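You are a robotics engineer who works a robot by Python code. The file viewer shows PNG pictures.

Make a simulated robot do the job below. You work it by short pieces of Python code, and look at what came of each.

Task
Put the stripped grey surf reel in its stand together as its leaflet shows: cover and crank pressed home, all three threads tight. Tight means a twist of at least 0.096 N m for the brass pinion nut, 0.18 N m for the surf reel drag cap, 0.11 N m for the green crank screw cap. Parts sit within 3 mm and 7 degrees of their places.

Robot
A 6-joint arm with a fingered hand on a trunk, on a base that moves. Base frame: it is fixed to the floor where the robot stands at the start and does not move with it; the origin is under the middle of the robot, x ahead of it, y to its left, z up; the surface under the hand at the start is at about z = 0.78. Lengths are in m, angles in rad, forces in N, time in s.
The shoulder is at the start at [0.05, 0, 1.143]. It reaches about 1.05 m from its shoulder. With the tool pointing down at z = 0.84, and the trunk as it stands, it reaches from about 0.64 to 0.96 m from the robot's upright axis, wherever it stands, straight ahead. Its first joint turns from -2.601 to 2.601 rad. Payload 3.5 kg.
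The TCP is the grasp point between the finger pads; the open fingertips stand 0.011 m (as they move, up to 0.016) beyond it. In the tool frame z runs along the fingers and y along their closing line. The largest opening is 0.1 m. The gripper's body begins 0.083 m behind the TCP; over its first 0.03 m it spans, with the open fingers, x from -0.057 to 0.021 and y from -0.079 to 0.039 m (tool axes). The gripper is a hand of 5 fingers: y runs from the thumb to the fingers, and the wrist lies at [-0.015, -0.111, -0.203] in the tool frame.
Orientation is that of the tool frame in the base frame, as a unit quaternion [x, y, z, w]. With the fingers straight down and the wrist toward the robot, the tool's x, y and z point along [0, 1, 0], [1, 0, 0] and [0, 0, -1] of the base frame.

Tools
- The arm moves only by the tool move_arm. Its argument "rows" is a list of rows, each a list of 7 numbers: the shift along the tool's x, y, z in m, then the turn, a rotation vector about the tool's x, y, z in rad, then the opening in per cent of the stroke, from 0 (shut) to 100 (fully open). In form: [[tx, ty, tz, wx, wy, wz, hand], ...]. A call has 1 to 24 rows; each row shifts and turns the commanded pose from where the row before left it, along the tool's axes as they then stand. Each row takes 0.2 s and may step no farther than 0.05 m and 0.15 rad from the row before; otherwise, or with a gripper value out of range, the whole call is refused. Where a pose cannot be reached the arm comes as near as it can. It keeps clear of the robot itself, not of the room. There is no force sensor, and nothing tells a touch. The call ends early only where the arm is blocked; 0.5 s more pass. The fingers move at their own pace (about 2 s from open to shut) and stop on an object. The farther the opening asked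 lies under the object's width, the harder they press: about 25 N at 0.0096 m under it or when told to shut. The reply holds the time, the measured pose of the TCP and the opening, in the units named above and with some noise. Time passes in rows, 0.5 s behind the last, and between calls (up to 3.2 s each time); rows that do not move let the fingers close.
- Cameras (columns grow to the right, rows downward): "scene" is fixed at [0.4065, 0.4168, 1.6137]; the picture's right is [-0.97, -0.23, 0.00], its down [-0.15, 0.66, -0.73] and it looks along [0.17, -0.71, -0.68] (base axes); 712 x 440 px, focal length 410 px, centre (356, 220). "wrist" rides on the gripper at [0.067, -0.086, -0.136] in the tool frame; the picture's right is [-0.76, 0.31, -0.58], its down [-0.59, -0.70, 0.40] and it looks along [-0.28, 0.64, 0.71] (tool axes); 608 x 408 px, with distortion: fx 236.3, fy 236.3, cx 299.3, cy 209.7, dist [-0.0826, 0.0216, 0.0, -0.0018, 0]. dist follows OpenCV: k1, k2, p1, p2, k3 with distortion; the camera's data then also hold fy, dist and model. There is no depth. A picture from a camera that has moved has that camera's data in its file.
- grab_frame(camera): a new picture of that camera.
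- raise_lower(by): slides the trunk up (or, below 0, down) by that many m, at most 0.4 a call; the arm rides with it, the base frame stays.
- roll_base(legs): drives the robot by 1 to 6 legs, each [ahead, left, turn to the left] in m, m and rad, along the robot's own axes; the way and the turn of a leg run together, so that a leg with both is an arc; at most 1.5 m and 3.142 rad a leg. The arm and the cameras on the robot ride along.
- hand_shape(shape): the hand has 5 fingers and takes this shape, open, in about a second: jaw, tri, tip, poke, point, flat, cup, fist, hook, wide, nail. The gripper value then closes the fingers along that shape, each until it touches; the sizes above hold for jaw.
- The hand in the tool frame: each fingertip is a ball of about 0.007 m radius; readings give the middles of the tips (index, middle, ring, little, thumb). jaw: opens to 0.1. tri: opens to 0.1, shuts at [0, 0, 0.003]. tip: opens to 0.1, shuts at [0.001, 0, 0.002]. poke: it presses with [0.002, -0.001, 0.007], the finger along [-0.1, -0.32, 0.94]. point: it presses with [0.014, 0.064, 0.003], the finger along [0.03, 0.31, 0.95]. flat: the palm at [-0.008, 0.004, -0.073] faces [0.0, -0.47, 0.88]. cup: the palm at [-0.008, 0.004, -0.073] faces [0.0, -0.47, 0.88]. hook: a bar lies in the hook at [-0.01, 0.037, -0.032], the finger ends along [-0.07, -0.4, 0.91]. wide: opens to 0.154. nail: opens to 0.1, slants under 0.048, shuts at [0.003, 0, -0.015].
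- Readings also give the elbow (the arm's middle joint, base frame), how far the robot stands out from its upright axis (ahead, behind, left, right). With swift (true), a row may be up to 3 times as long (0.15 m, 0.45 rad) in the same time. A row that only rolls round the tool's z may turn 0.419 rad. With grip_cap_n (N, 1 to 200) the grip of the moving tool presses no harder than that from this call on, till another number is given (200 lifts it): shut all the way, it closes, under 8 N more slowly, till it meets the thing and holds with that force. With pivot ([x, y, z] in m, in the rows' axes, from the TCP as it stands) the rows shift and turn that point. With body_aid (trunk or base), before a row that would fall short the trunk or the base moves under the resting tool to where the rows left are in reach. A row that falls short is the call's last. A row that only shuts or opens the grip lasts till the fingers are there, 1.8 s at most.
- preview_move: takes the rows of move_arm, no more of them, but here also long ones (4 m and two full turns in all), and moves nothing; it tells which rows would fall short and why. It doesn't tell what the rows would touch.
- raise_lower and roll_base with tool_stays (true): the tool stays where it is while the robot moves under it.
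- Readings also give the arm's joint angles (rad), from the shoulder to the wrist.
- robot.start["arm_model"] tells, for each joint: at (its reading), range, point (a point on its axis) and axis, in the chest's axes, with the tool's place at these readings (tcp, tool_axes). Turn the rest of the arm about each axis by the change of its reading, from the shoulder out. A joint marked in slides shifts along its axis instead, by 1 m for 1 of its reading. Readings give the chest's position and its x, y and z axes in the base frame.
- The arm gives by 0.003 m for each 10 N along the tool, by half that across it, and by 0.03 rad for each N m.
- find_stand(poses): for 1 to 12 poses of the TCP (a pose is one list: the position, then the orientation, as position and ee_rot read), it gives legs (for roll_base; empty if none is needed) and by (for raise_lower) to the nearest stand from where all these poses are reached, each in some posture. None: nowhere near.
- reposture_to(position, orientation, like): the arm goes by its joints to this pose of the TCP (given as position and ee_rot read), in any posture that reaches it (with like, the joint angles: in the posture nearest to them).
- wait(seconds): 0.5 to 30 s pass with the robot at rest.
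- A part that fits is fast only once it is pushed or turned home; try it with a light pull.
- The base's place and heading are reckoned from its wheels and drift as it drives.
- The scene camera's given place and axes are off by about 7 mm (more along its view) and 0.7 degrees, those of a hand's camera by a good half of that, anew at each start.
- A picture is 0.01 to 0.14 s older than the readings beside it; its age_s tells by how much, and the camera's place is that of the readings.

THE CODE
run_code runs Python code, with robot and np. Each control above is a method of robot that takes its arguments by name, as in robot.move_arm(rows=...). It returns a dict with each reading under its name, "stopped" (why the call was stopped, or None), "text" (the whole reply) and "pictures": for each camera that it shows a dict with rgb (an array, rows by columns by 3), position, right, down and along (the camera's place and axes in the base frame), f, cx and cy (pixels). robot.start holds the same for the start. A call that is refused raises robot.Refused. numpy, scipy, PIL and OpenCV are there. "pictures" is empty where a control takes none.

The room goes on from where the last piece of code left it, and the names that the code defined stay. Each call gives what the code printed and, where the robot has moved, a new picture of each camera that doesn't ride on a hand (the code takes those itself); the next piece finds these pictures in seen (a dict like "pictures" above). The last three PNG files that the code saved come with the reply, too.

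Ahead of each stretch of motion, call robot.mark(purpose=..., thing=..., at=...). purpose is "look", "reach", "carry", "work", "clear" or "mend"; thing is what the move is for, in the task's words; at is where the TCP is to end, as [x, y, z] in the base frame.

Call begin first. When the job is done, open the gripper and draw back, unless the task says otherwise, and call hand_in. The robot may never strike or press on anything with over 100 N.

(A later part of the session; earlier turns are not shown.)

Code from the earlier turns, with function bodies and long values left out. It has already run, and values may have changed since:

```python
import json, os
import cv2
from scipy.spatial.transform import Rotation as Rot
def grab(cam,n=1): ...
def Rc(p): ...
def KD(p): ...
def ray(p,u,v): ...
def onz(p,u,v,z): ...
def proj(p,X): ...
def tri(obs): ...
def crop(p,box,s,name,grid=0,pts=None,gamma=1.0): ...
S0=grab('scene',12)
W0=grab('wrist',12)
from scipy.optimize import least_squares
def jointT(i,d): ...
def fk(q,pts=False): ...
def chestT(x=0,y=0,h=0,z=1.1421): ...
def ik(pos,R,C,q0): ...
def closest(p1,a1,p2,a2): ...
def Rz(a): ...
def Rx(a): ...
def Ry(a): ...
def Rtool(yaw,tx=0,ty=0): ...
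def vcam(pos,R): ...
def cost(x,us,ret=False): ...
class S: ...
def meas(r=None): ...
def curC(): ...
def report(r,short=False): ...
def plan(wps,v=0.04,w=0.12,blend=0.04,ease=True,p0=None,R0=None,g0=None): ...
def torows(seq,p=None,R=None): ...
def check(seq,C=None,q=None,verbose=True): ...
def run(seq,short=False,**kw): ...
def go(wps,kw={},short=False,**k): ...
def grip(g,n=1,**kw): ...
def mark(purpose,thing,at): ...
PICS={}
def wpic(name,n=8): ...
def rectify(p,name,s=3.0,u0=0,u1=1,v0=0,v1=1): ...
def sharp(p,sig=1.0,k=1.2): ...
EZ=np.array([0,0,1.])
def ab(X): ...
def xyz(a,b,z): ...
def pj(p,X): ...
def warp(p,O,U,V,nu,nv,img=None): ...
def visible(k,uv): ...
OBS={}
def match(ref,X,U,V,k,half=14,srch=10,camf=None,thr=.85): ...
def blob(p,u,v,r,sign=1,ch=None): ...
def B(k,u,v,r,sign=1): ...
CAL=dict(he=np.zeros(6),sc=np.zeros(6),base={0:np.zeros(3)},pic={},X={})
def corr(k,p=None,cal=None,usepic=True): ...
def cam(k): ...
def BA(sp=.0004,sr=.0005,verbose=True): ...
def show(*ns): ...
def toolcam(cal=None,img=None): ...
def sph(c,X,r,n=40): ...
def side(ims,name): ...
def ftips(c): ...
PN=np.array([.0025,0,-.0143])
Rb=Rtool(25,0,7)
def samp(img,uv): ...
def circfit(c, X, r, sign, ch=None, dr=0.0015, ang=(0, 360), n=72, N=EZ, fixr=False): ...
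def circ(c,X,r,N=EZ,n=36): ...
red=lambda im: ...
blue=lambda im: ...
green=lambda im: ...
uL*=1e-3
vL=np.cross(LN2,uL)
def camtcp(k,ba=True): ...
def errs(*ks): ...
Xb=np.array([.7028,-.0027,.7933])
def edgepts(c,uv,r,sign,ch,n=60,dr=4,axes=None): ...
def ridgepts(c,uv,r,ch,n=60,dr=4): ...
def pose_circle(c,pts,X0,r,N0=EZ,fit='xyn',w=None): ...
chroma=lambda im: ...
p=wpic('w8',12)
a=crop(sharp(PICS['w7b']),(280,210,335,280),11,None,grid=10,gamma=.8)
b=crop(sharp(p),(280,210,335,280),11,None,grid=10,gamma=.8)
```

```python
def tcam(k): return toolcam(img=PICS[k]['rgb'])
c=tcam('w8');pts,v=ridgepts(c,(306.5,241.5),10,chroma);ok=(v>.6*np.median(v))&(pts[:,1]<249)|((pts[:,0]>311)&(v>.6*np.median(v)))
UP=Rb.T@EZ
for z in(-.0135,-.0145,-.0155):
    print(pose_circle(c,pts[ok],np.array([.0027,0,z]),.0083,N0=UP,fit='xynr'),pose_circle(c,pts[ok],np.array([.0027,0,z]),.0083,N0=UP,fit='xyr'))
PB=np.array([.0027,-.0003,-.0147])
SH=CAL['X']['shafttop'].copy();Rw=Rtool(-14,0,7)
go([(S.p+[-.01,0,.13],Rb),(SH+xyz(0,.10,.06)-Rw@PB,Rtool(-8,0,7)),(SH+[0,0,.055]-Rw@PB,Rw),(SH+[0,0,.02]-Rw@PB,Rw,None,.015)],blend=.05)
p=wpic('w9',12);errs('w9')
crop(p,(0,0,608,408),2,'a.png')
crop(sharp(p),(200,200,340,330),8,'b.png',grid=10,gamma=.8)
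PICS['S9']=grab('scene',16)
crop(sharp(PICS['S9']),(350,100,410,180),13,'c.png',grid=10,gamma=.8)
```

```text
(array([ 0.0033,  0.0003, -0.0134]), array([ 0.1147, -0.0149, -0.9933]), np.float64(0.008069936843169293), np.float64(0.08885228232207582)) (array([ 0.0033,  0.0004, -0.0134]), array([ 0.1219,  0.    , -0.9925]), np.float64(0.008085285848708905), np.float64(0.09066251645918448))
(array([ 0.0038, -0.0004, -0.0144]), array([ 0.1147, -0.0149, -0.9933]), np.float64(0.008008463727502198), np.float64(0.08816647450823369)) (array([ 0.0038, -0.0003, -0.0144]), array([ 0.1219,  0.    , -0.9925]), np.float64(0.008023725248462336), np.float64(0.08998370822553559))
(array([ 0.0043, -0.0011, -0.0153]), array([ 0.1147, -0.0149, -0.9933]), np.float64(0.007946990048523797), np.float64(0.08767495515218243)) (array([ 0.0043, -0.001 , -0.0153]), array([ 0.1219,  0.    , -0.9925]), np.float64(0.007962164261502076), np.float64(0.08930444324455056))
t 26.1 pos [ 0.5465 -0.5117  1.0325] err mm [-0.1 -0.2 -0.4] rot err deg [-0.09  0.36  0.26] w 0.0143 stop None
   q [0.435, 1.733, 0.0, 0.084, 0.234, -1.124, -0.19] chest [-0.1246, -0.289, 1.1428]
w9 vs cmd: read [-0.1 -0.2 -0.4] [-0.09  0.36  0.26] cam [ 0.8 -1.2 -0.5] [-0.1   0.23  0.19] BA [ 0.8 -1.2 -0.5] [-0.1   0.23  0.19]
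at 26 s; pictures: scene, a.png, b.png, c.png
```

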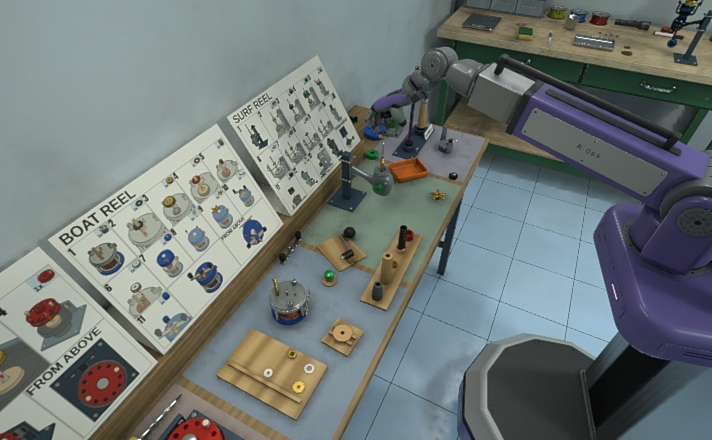

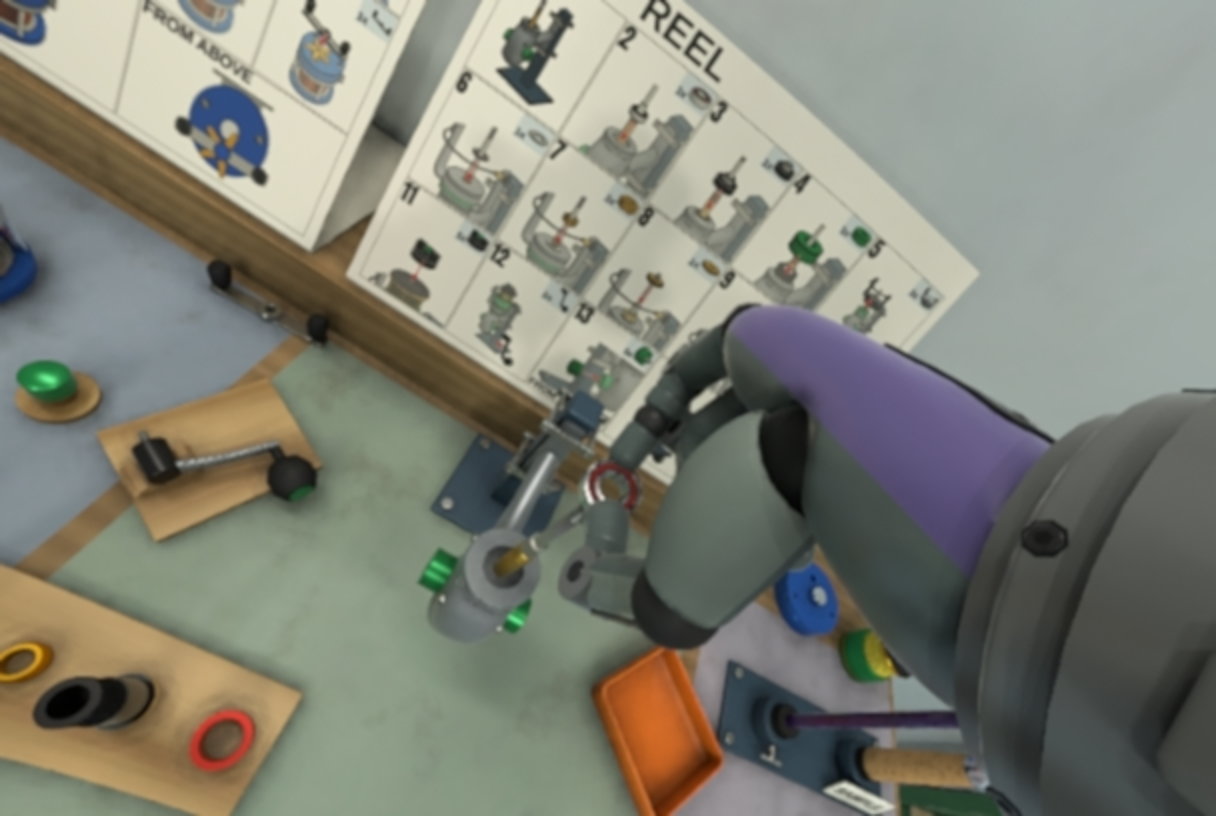

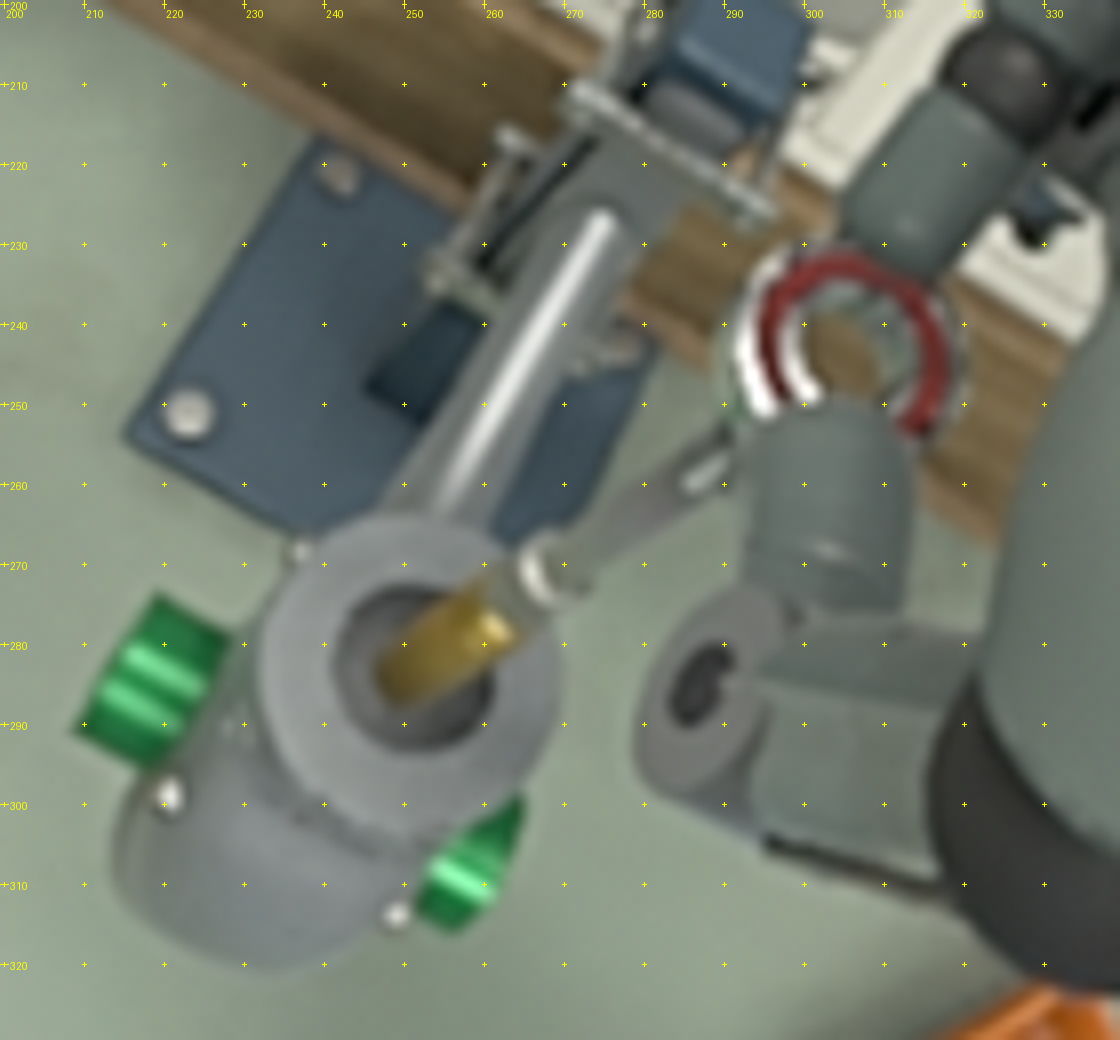

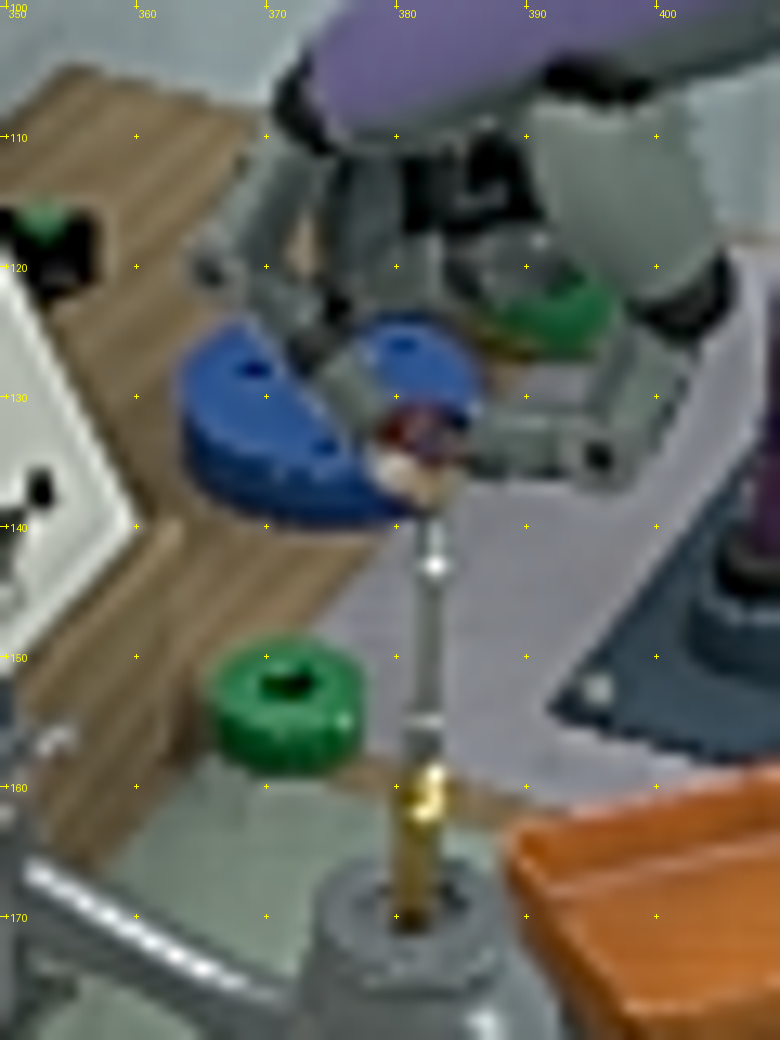

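```python
def addleaf(k,names=None):
    n=0
    for nm in list(OBS):
        if nm[0] in 'LM' and nm in CAL['X']:
            ref='w1' if nm[0]=='L' else 'w4'
            if ref not in OBS[nm]: continue
            c=cam(ref);d=ray(c,*OBS[nm][ref]);X=c['position']+d*((CAL['X'][nm]-c['position'])@d)
            m=match(ref,X,uL,vL,k,half=13,srch=7,thr=.88)
            if m is not None: OBS[nm][k]=m;n+=1
    return n
print(addleaf('w9'),S.last['fingertips'])
OBS['scFL']['w9']=B('w9',223,251.2,5);OBS['scBL']['w9']=B('w9',241.8,221.3,4)
c=cam('w9');print(circfit(c,CAL['X']['housing'],.0115,1))
c3=cam('w3');print(circfit(c3,CAL['X']['housing'],.0115,1,ang=(60,330)),circfit(c3,CAL['X']['housing'],.0215,-1,ang=(60,330)))
BA(.0007,.0015);show('shafttop','housing','scFL','scBL');errs('w9')
c=tcam('w9');pts,v=ridgepts(c,(306,243.5),10.3,chroma);ok=(v>.5*np.median(v))&((pts[:,1]<248)|(pts[:,0]>313))
for z in(-.0115,-.0125,-.0135,-.0145):
    X,N,r,e=pose_circle(c,pts[ok],np.array([.0027,0,z]),.0081,N0=UP,fit='xynr');print(X,N,r,e,np.degrees(np.arccos(N@UP)))
c=cam('w9');H=CAL['X']['housing']
P=np.r_[circ(c,H,.0115),circ(c,H,.0215),pj(c,[CAL['X']['shafttop']-[0,0,z] for z in np.arange(0,.11,.01)])]
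crop(sharp(PICS['w9']),(220,220,330,310),11,'a.png',pts=P,gamma=.8)
```

```text
41 [[0.0028, 0.0145, -0.0138], [-0.0077, -0.0148, -0.0484], [-0.0227, -0.0184, -0.0549], [-0.0317, -0.0173, -0.0619], [0.0011, -0.0156, -0.0154]]
(array([ 0.5473, -0.5118,  0.927 ]), np.float64(0.011629984455475454), np.float64(0.00017152554393693706))
(array([ 0.5467, -0.5105,  0.927 ]), np.float64(0.012079110474382234), np.float64(0.00018609613436725296)) (array([ 0.5463, -0.5105,  0.927 ]), np.float64(0.021201921771627268), np.float64(0.00023397298224868993))
he mm [-1.64  3.63 -5.08] deg [0.21 0.21 0.04] sd [0.52 0.72 1.29] [0.15 0.12 0.11]
sc mm [-1.5 -8.5 15. ] [-0.63  0.25 -0.08] base {0: array([ 0.0008, -0.0011,  0.0014])} extra [ 0.3 -0.6 -0.6 -0.2  0.6  0.5  0.  -0. ]
S 127 rms 0.07 mean [-0. -0.] [0. 0. 0.] [0. 0. 0.]
w0 68 rms 0.08 mean [0. 0.] [-0.26 -0.17  0.25] [-0.06 -0.02 -0.04]
w1 78 rms 0.05 mean [-0. -0.] [ 0.26  0.17 -0.19] [-0.04  0.    0.03]
w2 78 rms 0.05 mean [-0.  0.] [ 0.3  -0.12 -1.22] [0.03 0.06 0.02]
w3 56 rms 0.05 mean [0. 0.] [-0.03 -0.24  0.86] [ 0.01 -0.09 -0.04]
w4 46 rms 0.05 mean [ 0. -0.] [0.04 0.48 0.05] [0.02 0.05 0.03]
w5 18 rms 0.04 mean [0. 0.] [ 0.07 -0.56  0.01] [-0.01 -0.03 -0.02]
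w9 43 rms 0.05 mean [-0.  0.] [-0.39  0.49  0.25] [0.02 0.03 0.03]
shafttop [ 0.5467 -0.511   1.0275] ab [ 0.6541 -0.3635] sd [0.9 0.9 1.4] {'w3': (-0.0, 0.0), 'S': (-0.2, -0.2), 'w0': (-0.1, 0.1)}
housing [ 0.546  -0.5105  0.9267] ab [ 0.6533 -0.3633] sd [1.  0.9 1.5] {'w3': (0.1, -0.1), 'S': (0.0, -0.1), 'w0': (-0.2, 0.0)}
scFL [ 0.6292 -0.4903  0.7861] ab [ 0.7291 -0.3236] sd [1.3 1.1 1.8] {'w3': (0.1, -0.0), 'S': (0.1, -0.0), 'w9': (-0.2, -0.0)}
scBL [ 0.6959 -0.5072  0.7874] ab [ 0.7979 -0.3238] sd [1.5 1.2 1.8] {'w3': (-0.0, 0.1), 'S': (-0.4, -0.3), 'w9': (-0.1, 0.1)}
w9 vs cmd: read [-0.1 -0.2 -0.4] [-0.09  0.36  0.26] cam [ 0.8 -1.2 -0.5] [-0.1   0.23  0.19] BA [ 0.4 -0.6 -0.3] [-0.08  0.26  0.21]
[ 0.0024  0.0004 -0.0115] [ 0.1997 -0.1393 -0.9699] 0.008024807047085447 0.05625679518225183 9.247209298523188
[ 0.0028 -0.0003 -0.0125] [ 0.1997 -0.1394 -0.9699] 0.007964562280478565 0.055879739283093074 9.247889062951698
[ 0.0033 -0.001  -0.0134] [ 0.1997 -0.1394 -0.9699] 0.007904316416946531 0.05550220562687731 9.248582000619303
[ 0.0038 -0.0017 -0.0144] [ 0.1997 -0.1394 -0.9699] 0.007844069452617843 0.05512404116403327 9.24928546335493
at 26 s; pictures: a.png
```

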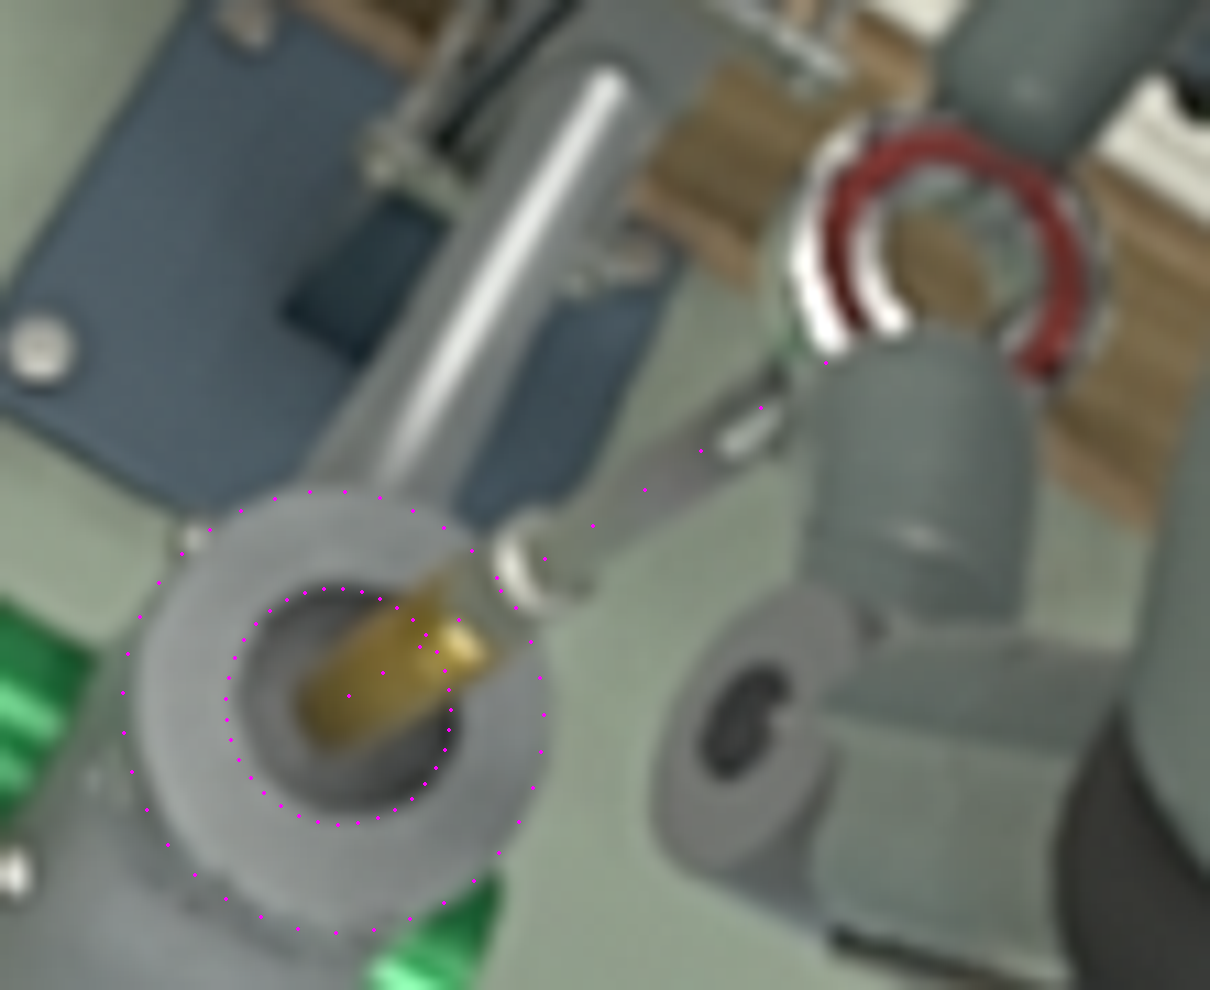

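```python
for k,ang in(('w3',(60,330)),('w9',(60,330))):
    c=cam(k);H=np.array([.5465,-.5107,.928]);X,r,e=circfit(c,H,.0118,1,ang=ang if k=='w3' else (20,290));X2,r2,e2=circfit(c,H,.021,-1,ang=(60,330) if k=='w3' else (30,230),dr=.002);print(k,X,r,e,X2,r2,e2)
    OBS['housing'][k]=pj(c,X)[0]
BA(.0007,.0015,False);show('housing','shafttop')
AXY=(CAL['X']['housing']+CAL['X']['shafttop'])/2;ZT=CAL['X']['shafttop'][2];print(AXY,ZT)
def axis(z): return np.array([AXY[0],AXY[1],z])
def level(R,N):
    n=R@N;a=np.cross(n,EZ);s=np.linalg.norm(a);return (Rot.from_rotvec(a/s*np.arcsin(s)).as_matrix() if s>1e-9 else np.eye(3))@R
Nb=np.array([.19,-.125,-.974]);Nb/=np.linalg.norm(Nb);PB=np.array([.0020,.0004,-.0086])
Ri=level(Rw,Nb);off=camtcp('w9')[0]-PICS['w9']['cp'];print(off,camtcp('w9')[0]+camtcp('w9')[1]@PB)
go([(axis(ZT+.009)-Ri@PB-off,Ri),(axis(ZT-.016)-Ri@PB-off,Ri,None,.008)],v=.008,w=.06,blend=0)
print(S.last['fingertips'])
p=wpic('w10',12);errs('w10')
crop(sharp(p),(230,190,350,310),9,'b.png',grid=10,gamma=.8)
PICS['S9']=grab('scene',16)
crop(sharp(PICS['S9']),(350,100,410,180),13,'c.png',grid=10,gamma=.8)
```

```text
w3 [ 0.5466 -0.511   0.928 ] 0.012001455590733132 0.00014436823625293396 [ 0.5464 -0.5111  0.928 ] 0.021156331827735204 0.00025014718471536734
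w9 [ 0.5466 -0.5112  0.928 ] 0.01167307636563155 0.0001925417002277958 [ 0.5466 -0.5116  0.928 ] 0.02165089476779601 0.0002288389315458069
housing [ 0.5469 -0.5113  0.9265] ab [ 0.6543 -0.3638] sd [1.  0.9 1.5] {'w3': (0.0, 0.0), 'S': (-0.2, -0.2), 'w0': (0.3, -0.0), 'w9': (-0.3, 0.1)}
shafttop [ 0.5468 -0.5112  1.0274] ab [ 0.6542 -0.3637] sd [0.9 0.9 1.4] {'w3': (0.0, -0.0), 'S': (-0.2, -0.2), 'w0': (-0.2, 0.1)}
[ 0.5468 -0.5112  0.9769] 1.0274201674932197
[ 0.0003 -0.0004 -0.0003] [ 0.5475 -0.5111  1.0414]
t 27.8 pos [ 0.5439 -0.5096  1.0033] err mm [-1.1  1.2  0.3] rot err deg [-0.06  0.39  0.09] w 0.0143 stop None
   q [0.45, 1.693, 0.0, 0.106, 0.272, -1.222, -0.171] chest [-0.1246, -0.2891, 1.1429]
[[0.0028, 0.0145, -0.0138], [-0.0077, -0.0148, -0.0484], [-0.0227, -0.0184, -0.0549], [-0.0317, -0.0173, -0.0619], [0.0028, -0.0159, -0.0148]]
w10 vs cmd: read [-1.1  1.2  0.3] [-0.06  0.39  0.09] cam [-0.5 -0.1 -1. ] [-0.03  0.38  0.15] BA [-0.5 -0.1 -1. ] [-0.03  0.38  0.15]
at 28 s; pictures: scene, b.png, c.png
```

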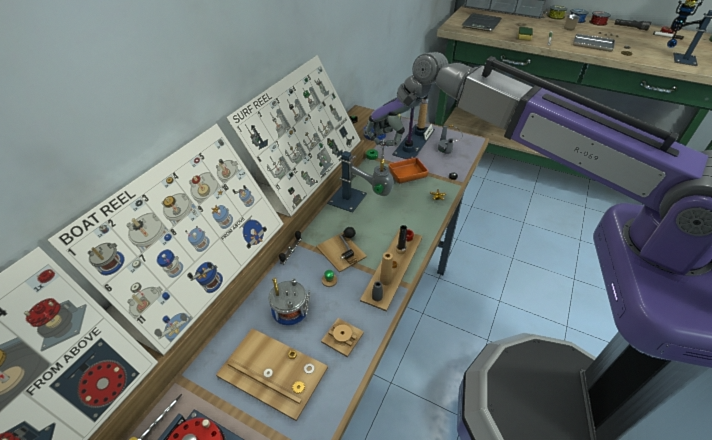

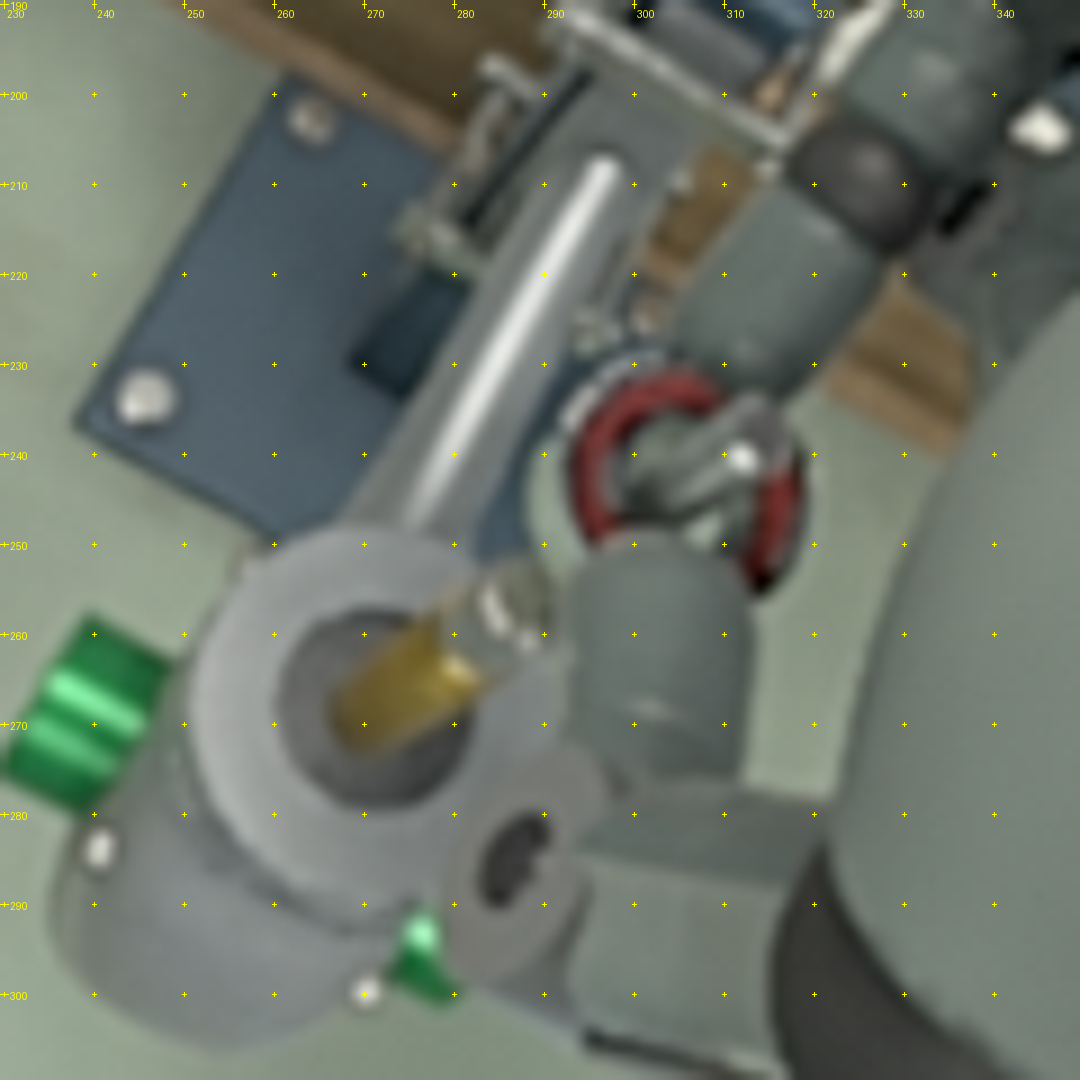

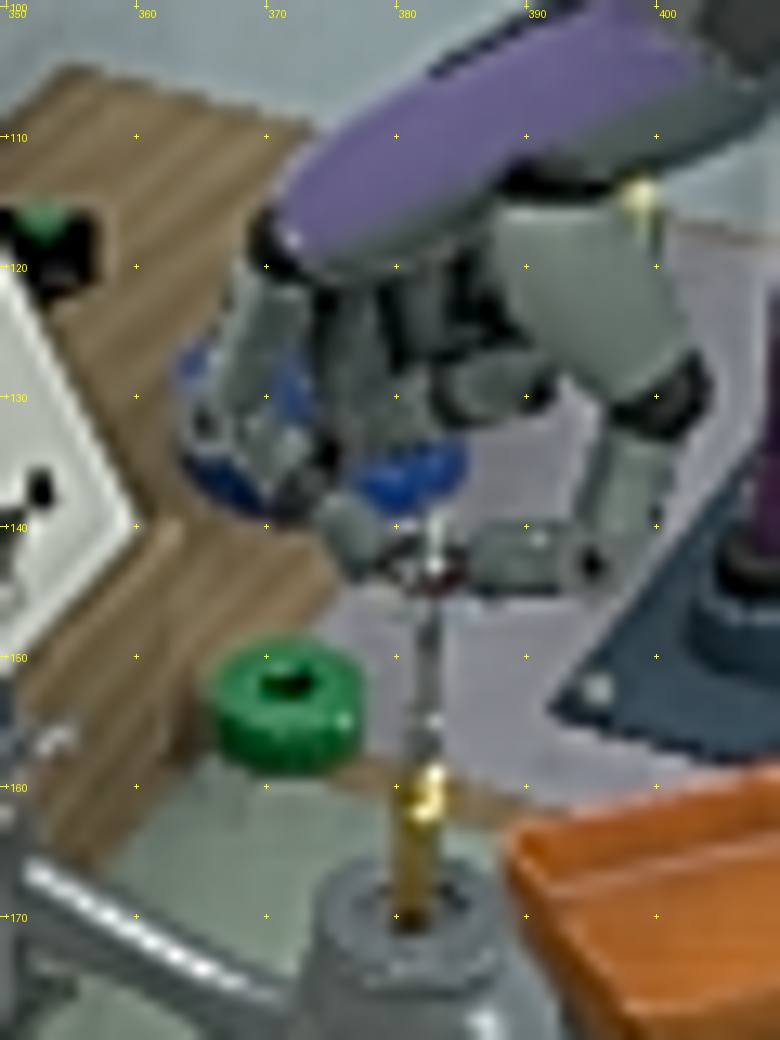

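```python
print(addleaf('w10'))
OBS['scFL']['w10']=B('w10',245.7,233.6,5);OBS['scBL']['w10']=B('w10',264,202.7,4)
OBS['shafttop']['w10']=np.array([313.2,237.9])
c=cam('w10');X,r,e=circfit(c,axis(.927),.0117,1,ang=(20,290));print(X,r,e);OBS['housing']['w10']=pj(c,X)[0]
BA(.0007,.0015,False);show('housing','shafttop');errs('w10')
c=cam('w10');pts,v=ridgepts(c,(305.7,243.5),10.3,chroma);ok=(v>.55*np.median(v))&((pts[:,1]<248)|(pts[:,0]>313))&~((pts[:,0]>308)&(pts[:,1]<244))
for z in(1.013,1.015,1.017):
    X,N,r,e=pose_circle(c,pts[ok],axis(z),.0081,fit='xynr');print(X,N,r,e,pj(cam('S'),X),pj(cam('S'),axis(z)))
P=np.r_[circ(c,axis(.927),.0117),circ(c,axis(ZT),.0027,n=12),circ(c,axis(.976),.0045,n=16),circ(c,axis(.964),.005,n=16)]
a=crop(sharp(PICS['w10']),(255,220,325,290),11,None,pts=P,gamma=.8)
b=crop(PICS['S9'],(370,130,396,160),20,None,grid=5,gamma=.7);side([a,b],'a.png')
```

```text
36
[ 0.5465 -0.511   0.927 ] 0.011621810436337926 0.000171716192911574
housing [ 0.5466 -0.5113  0.9268] ab [ 0.654  -0.3639] sd [0.9 0.8 1.5] {'w3': (0.1, 0.0), 'S': (-0.2, -0.3), 'w0': (0.3, -0.1), 'w9': (-0.2, 0.1), 'w10': (-0.2, 0.1)}
shafttop [ 0.5466 -0.511   1.027 ] ab [ 0.654  -0.3636] sd [0.8 0.8 1.3] {'w3': (-0.1, 0.0), 'S': (-0.2, -0.0), 'w0': (-0.3, 0.2), 'w10': (0.1, -0.1)}
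w10 vs cmd: read [-1.1  1.2  0.3] [-0.06  0.39  0.09] cam [-0.5 -0.1 -1. ] [-0.03  0.38  0.15] BA [-0.5 -0.2  0. ] [-0.05  0.37  0.18]
[ 0.5467 -0.5114  1.013 ] [-0.1292  0.0996  0.9866] 0.007862530448455377 0.11077998719781186 [[382.6324 143.1407]] [[382.5774 143.1758]]
[ 0.5459 -0.5107  1.015 ] [-0.1292  0.0997  0.9866] 0.007756225474428298 0.10947160947005416 [[382.9356 142.688 ]] [[382.6148 142.5249]]
[ 0.545  -0.5099  1.017 ] [-0.1292  0.0997  0.9866] 0.007649928379665829 0.10817236930708592 [[383.24   142.2337]] [[382.6523 141.8724]]
at 28 s; pictures: a.png
```

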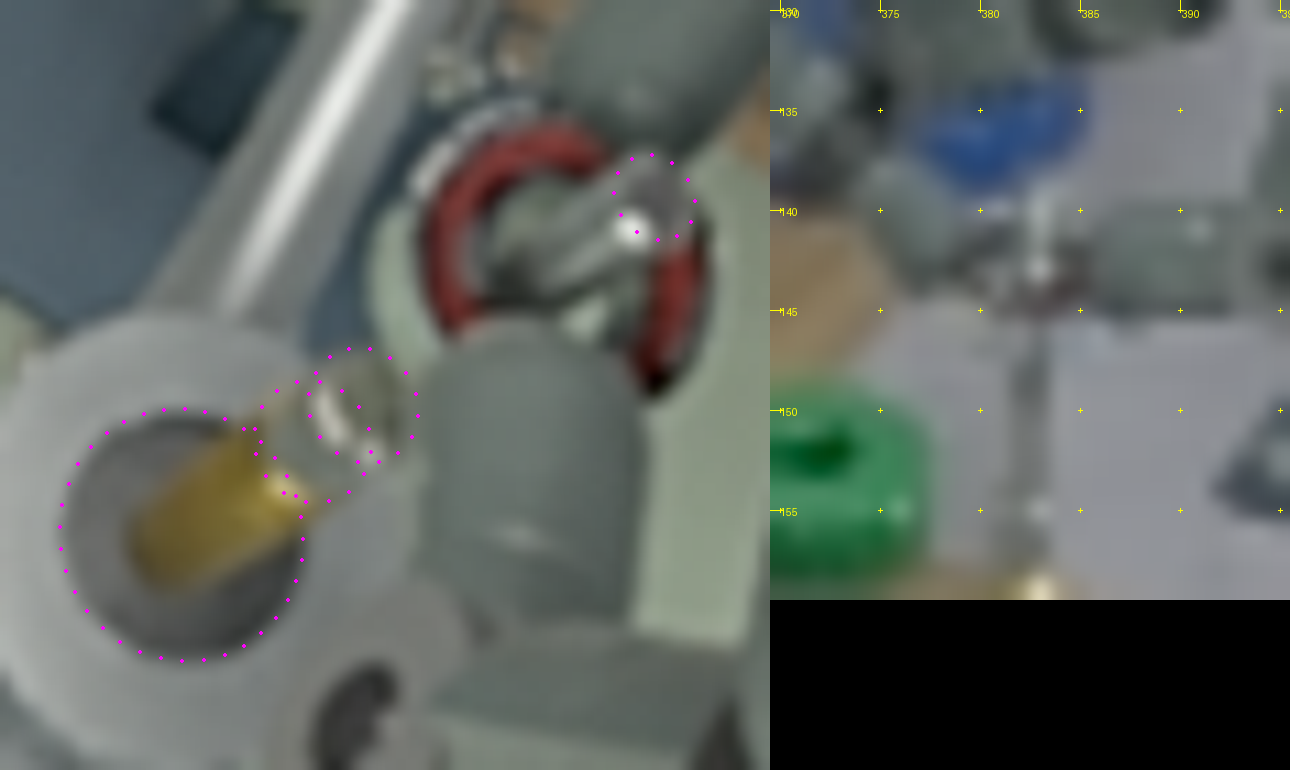

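```python
AXY=np.array([.5466,-.5111]);ZT=1.027;ZH=.927
p1=S.p+[-.0006,.0005,-.02]
go([(p1,),(p1+[0,0,-.033],None,None,.007)],v=.01,blend=0)
print(S.last['fingertips'])
p=wpic('w11',12);errs('w11')
crop(sharp(p),(240,190,360,310),9,'b.png',grid=10,gamma=.8)
PICS['S9']=grab('scene',16)
crop(sharp(PICS['S9']),(350,110,410,190),13,'c.png',grid=10,gamma=.8)
```

```text
t 29.8 pos [ 0.5429 -0.5094  0.9515] err mm [-1.5  0.9  1.5] rot err deg [-0.04  0.55  0.11] w 0.0149 stop None
   q [0.45, 1.602, 0.0, 0.101, 0.283, -1.136, -0.199] chest [-0.1245, -0.289, 1.1429]
[[0.0028, 0.0145, -0.0138], [-0.0077, -0.0148, -0.0484], [-0.0227, -0.0184, -0.0549], [-0.0317, -0.0173, -0.0619], [0.0028, -0.0159, -0.0148]]
w11 vs cmd: read [-1.5  0.9  1.5] [-0.04  0.55  0.11] cam [-1.5 -0.4  0.4] [-0.07  0.51  0.12] BA [-1.5 -0.4  0.4] [-0.07  0.51  0.12]
at 30 s; pictures: scene, b.png, c.png
```

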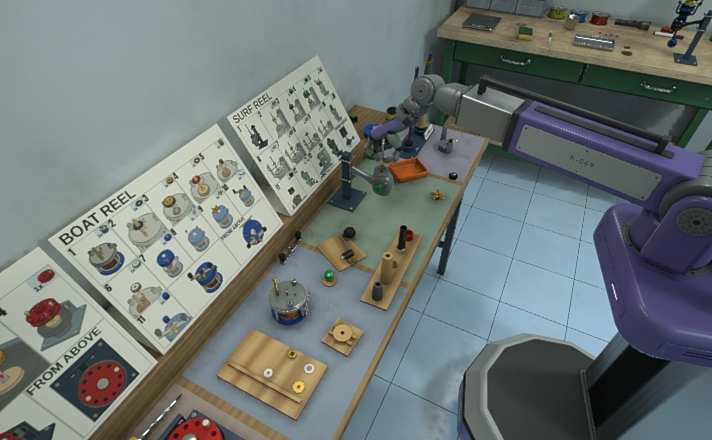

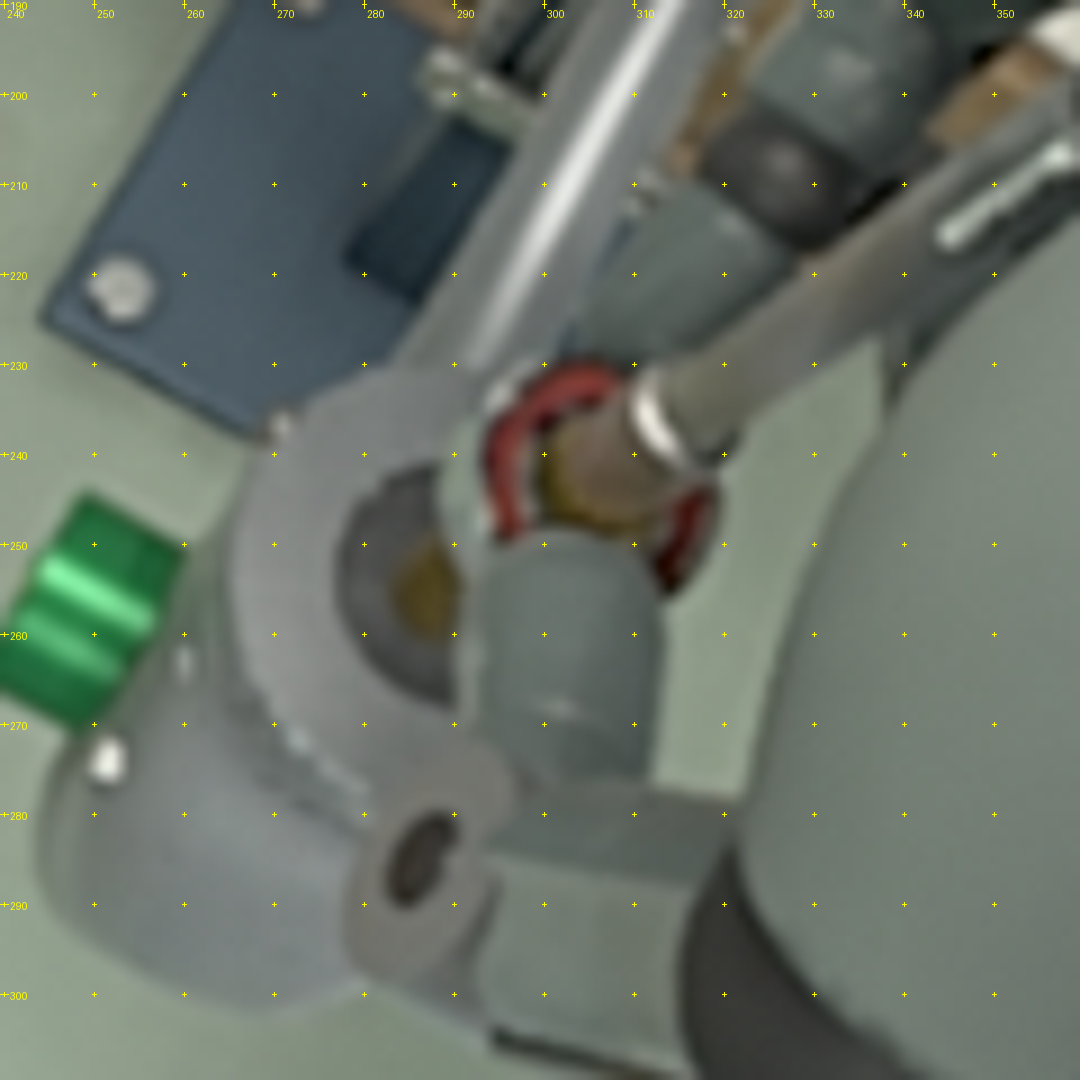

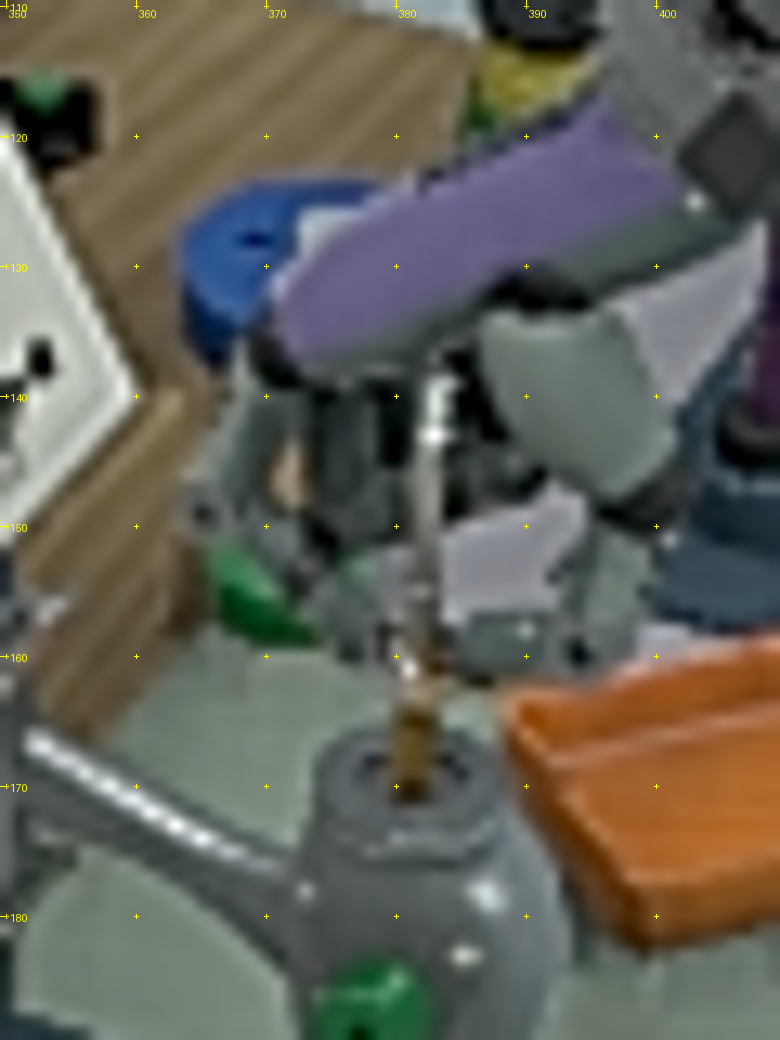

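```python
mark('clear','bearing',S.p)
grip(36,1)
print(S.last['fingertips'])
p=wpic('w12',12)
crop(sharp(p),(240,190,360,310),9,'b.png',grid=10,gamma=.8)
```

```text
t 31.5 pos [ 0.5425 -0.5096  0.9512] err mm [-1.9  0.7  1.2] rot err deg [-0.06  0.39  0.09] w 0.0355 stop None
[[0.0018, 0.025, -0.0133], [-0.0083, -0.012, -0.0328], [-0.0228, -0.0166, -0.0406], [-0.0332, -0.0154, -0.0503], [0.0028, -0.0259, -0.0143]]
at 32 s; pictures: scene, b.png
```

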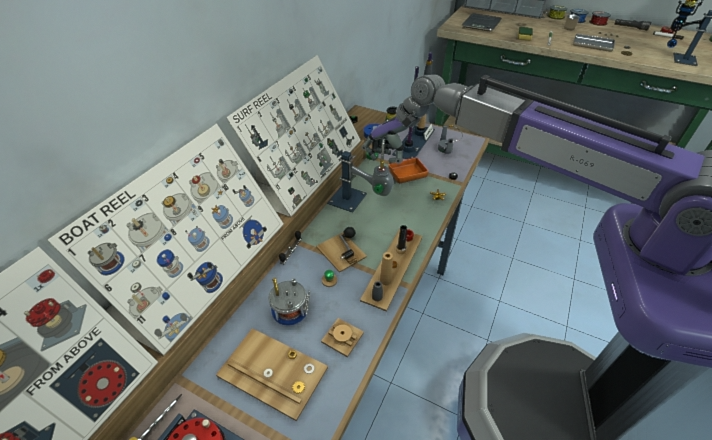

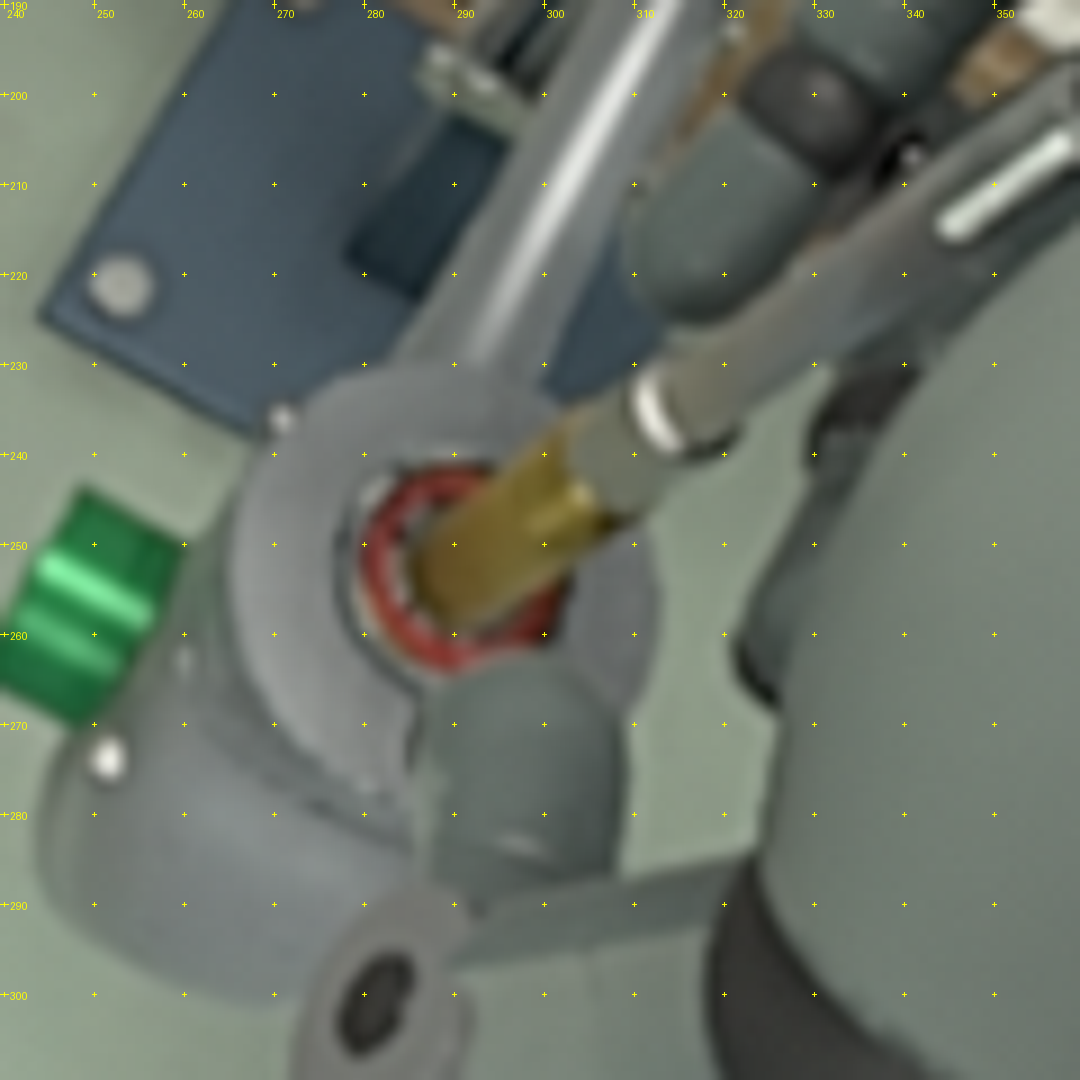

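```python
print(addleaf('w12'))
OBS['scFL']['w12']=B('w12',253,221.3,5)
BA(.0007,.0015,False);show('housing','shafttop','scFL');errs('w12')
c=cam('w12');pts,v=ridgepts(c,(290.7,252.3),9.8,chroma,dr=3);ok=(v>.6*np.median(v))&(pts[:,0]<293)|((pts[:,0]>299)&(pts[:,1]>253)&(pts[:,1]<260))
for z in(.927,.928,.929,.930):
    X,N,r,e=pose_circle(c,pts[ok],axis(z),.0081,fit='xyr');print(X,N,r,e)
print(circfit(c,axis(.927),.021,-1,ang=(0,130),dr=.002,fixr=True))
ims=[]
for k,box in(('w12',(262,228,318,282)),('w9',(226,258,282,312))):
    c=cam(k);P=np.r_[circ(c,axis(.927),.0117),circ(c,axis(.927),.021),circ(c,axis(.921),.005,n=16)]
    ims.append(crop(sharp(PICS[k]),box,11,None,pts=P,gamma=.7))
side(ims,'a.png')
a=crop(sharp(W0),(195,352,231,390),16,None,grid=10,gamma=.6);b=crop(sharp(S0),(441,164,465,188),25,None,grid=5,gamma=.6);side([a,b],'b.png')
print(tri([(cam('S'),452.8,173.3),(cam('w0'),214.3,371.1)]))
```

```text
37
housing [ 0.5464 -0.511   0.9271] ab [ 0.6538 -0.3636] sd [0.8 0.8 1.4] {'w3': (0.1, 0.0), 'S': (-0.2, -0.3), 'w0': (0.3, -0.1), 'w9': (-0.2, 0.1), 'w10': (-0.2, 0.1)}
shafttop [ 0.5465 -0.5107  1.0273] ab [ 0.6538 -0.3633] sd [0.7 0.7 1.3] {'w3': (-0.1, 0.0), 'S': (-0.2, -0.0), 'w0': (-0.3, 0.2), 'w10': (0.1, -0.1)}
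scFL [ 0.6287 -0.4902  0.7867] ab [ 0.7287 -0.3235] sd [1.1 0.9 1.7] {'w3': (0.1, -0.1), 'S': (0.1, -0.1), 'w9': (-0.1, -0.1), 'w10': (0.0, 0.1), 'w12': (-0.1, 0.1)}
w12 vs cmd: read [-1.9  0.7  1.2] [-0.06  0.39  0.09] cam [-1.6  0.7  1. ] [-0.02  0.36  0.13] BA [-1.6 -0.   0.8] [-0.06  0.42  0.12]
[ 0.5478 -0.512   0.927 ] [0. 0. 1.] 0.008451700372928804 0.15851189886742328
[ 0.5475 -0.5117  0.928 ] [0. 0. 1.] 0.008405239958929415 0.15752819340273705
[ 0.5471 -0.5114  0.929 ] [0. 0. 1.] 0.008358779638777474 0.15654434503930942
[ 0.5468 -0.511   0.93  ] [0. 0. 1.] 0.008312319337250932 0.15556043854248608
(array([ 0.547 , -0.5107,  0.927 ]), np.float64(0.021), np.float64(0.0002651247212871182))
(array([ 0.3398, -0.7236,  0.7941]), [array([0.06, 0.01]), array([ 0.07, -0.11])])
at 32 s; pictures: a.png, b.png
```

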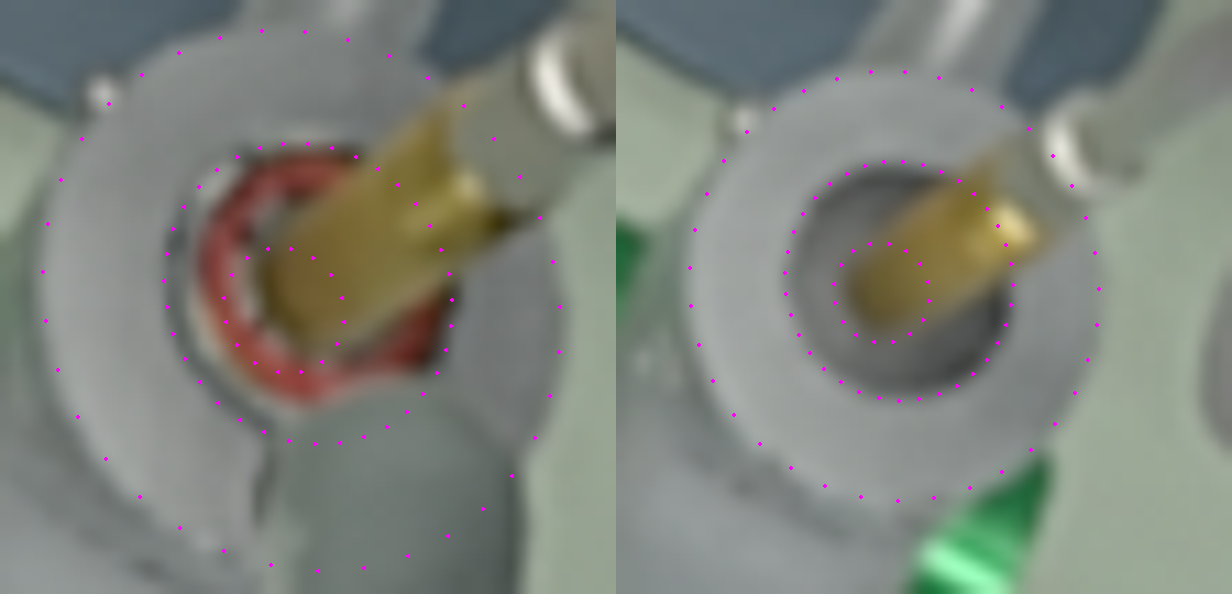

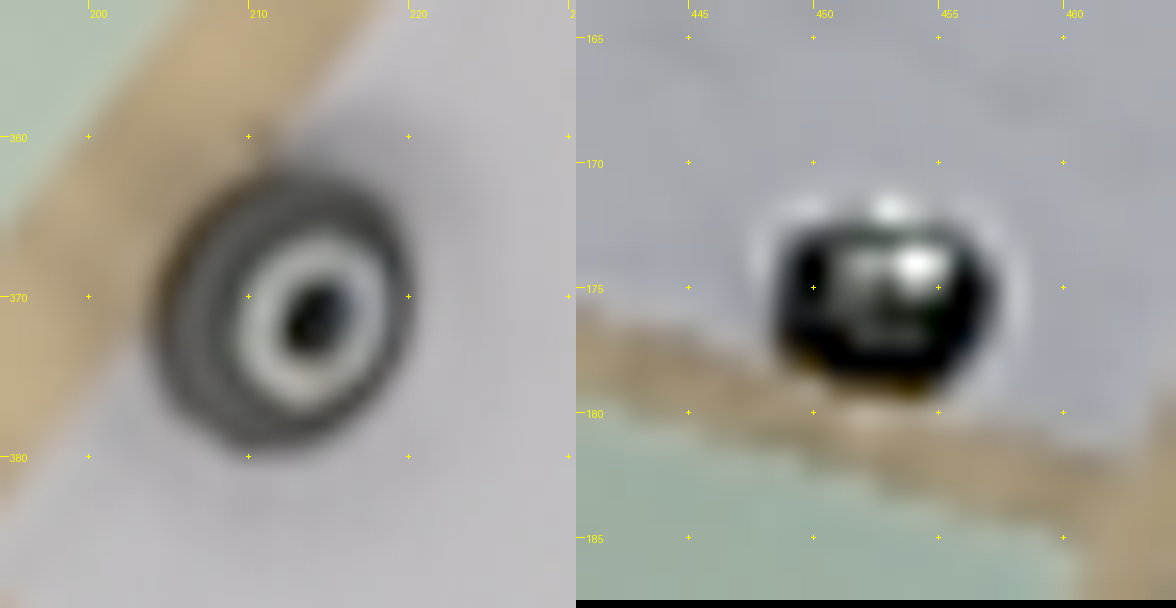

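```python
r=robot.hand_shape(shape='tip');S.g=100.;report(r,True);print(r['fingertips'])
PT_=np.array([.001,0,.001])
Rc_=Rtool(-40,0,22);Xc=np.array([.3398,-.7236,.789])
mark('reach','clutch',Xc-Rc_@PT_)
go([(S.p+xyz(0,-.06,.005),S.R,100),(Xc+[.03,.04,.13],Rtool(-33,0,20),60),(Xc+[0,0,.05]-Rc_@PT_,Rc_,45,.025)],blend=.05)
print(S.last['fingertips'])
p=wpic('w13',12);errs('w13')
crop(p,(0,0,608,408),2,'a.png')
crop(sharp(p),(220,190,360,330),8,'b.png',grid=10,gamma=.8)
PICS['S9']=grab('scene',16)
crop(sharp(PICS['S9']),(360,110,500,210),8,'c.png',grid=10,gamma=.8)
```

```text
t 32.4 pos [ 0.5425 -0.5096  0.9512] err mm [-1.9  0.7  1.2] rot err deg [-0.06  0.39  0.09] w 0.0977 stop None
[[0.0008, 0.0526, 0.0007], [-0.0083, -0.012, -0.0328], [-0.0234, -0.0162, -0.0412], [-0.0333, -0.016, -0.0493], [0.0012, -0.0555, 0.0031]]
t 35.5 pos [ 0.3357 -0.725   0.8424] err mm [-3.3 -0.4  2.8] rot err deg [0.09 0.17 0.03] w 0.0482 stop None
   q [1.018, 1.344, 0.0, 0.044, 0.654, -0.89, -0.494] chest [-0.125, -0.289, 1.1417]
[[0.0003, 0.0286, 0.0042], [-0.0083, -0.012, -0.0328], [-0.0232, -0.0171, -0.0404], [-0.0333, -0.016, -0.0493], [0.0, -0.0317, 0.0035]]
w13 vs cmd: read [-3.3 -0.4  2.8] [0.09 0.17 0.03] cam [-3.2 -1.1  1.7] [0.01 0.18 0.04] BA [-3.2 -1.1  1.7] [0.01 0.18 0.04]
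at 36 s; pictures: scene, a.png, b.png, c.png
```

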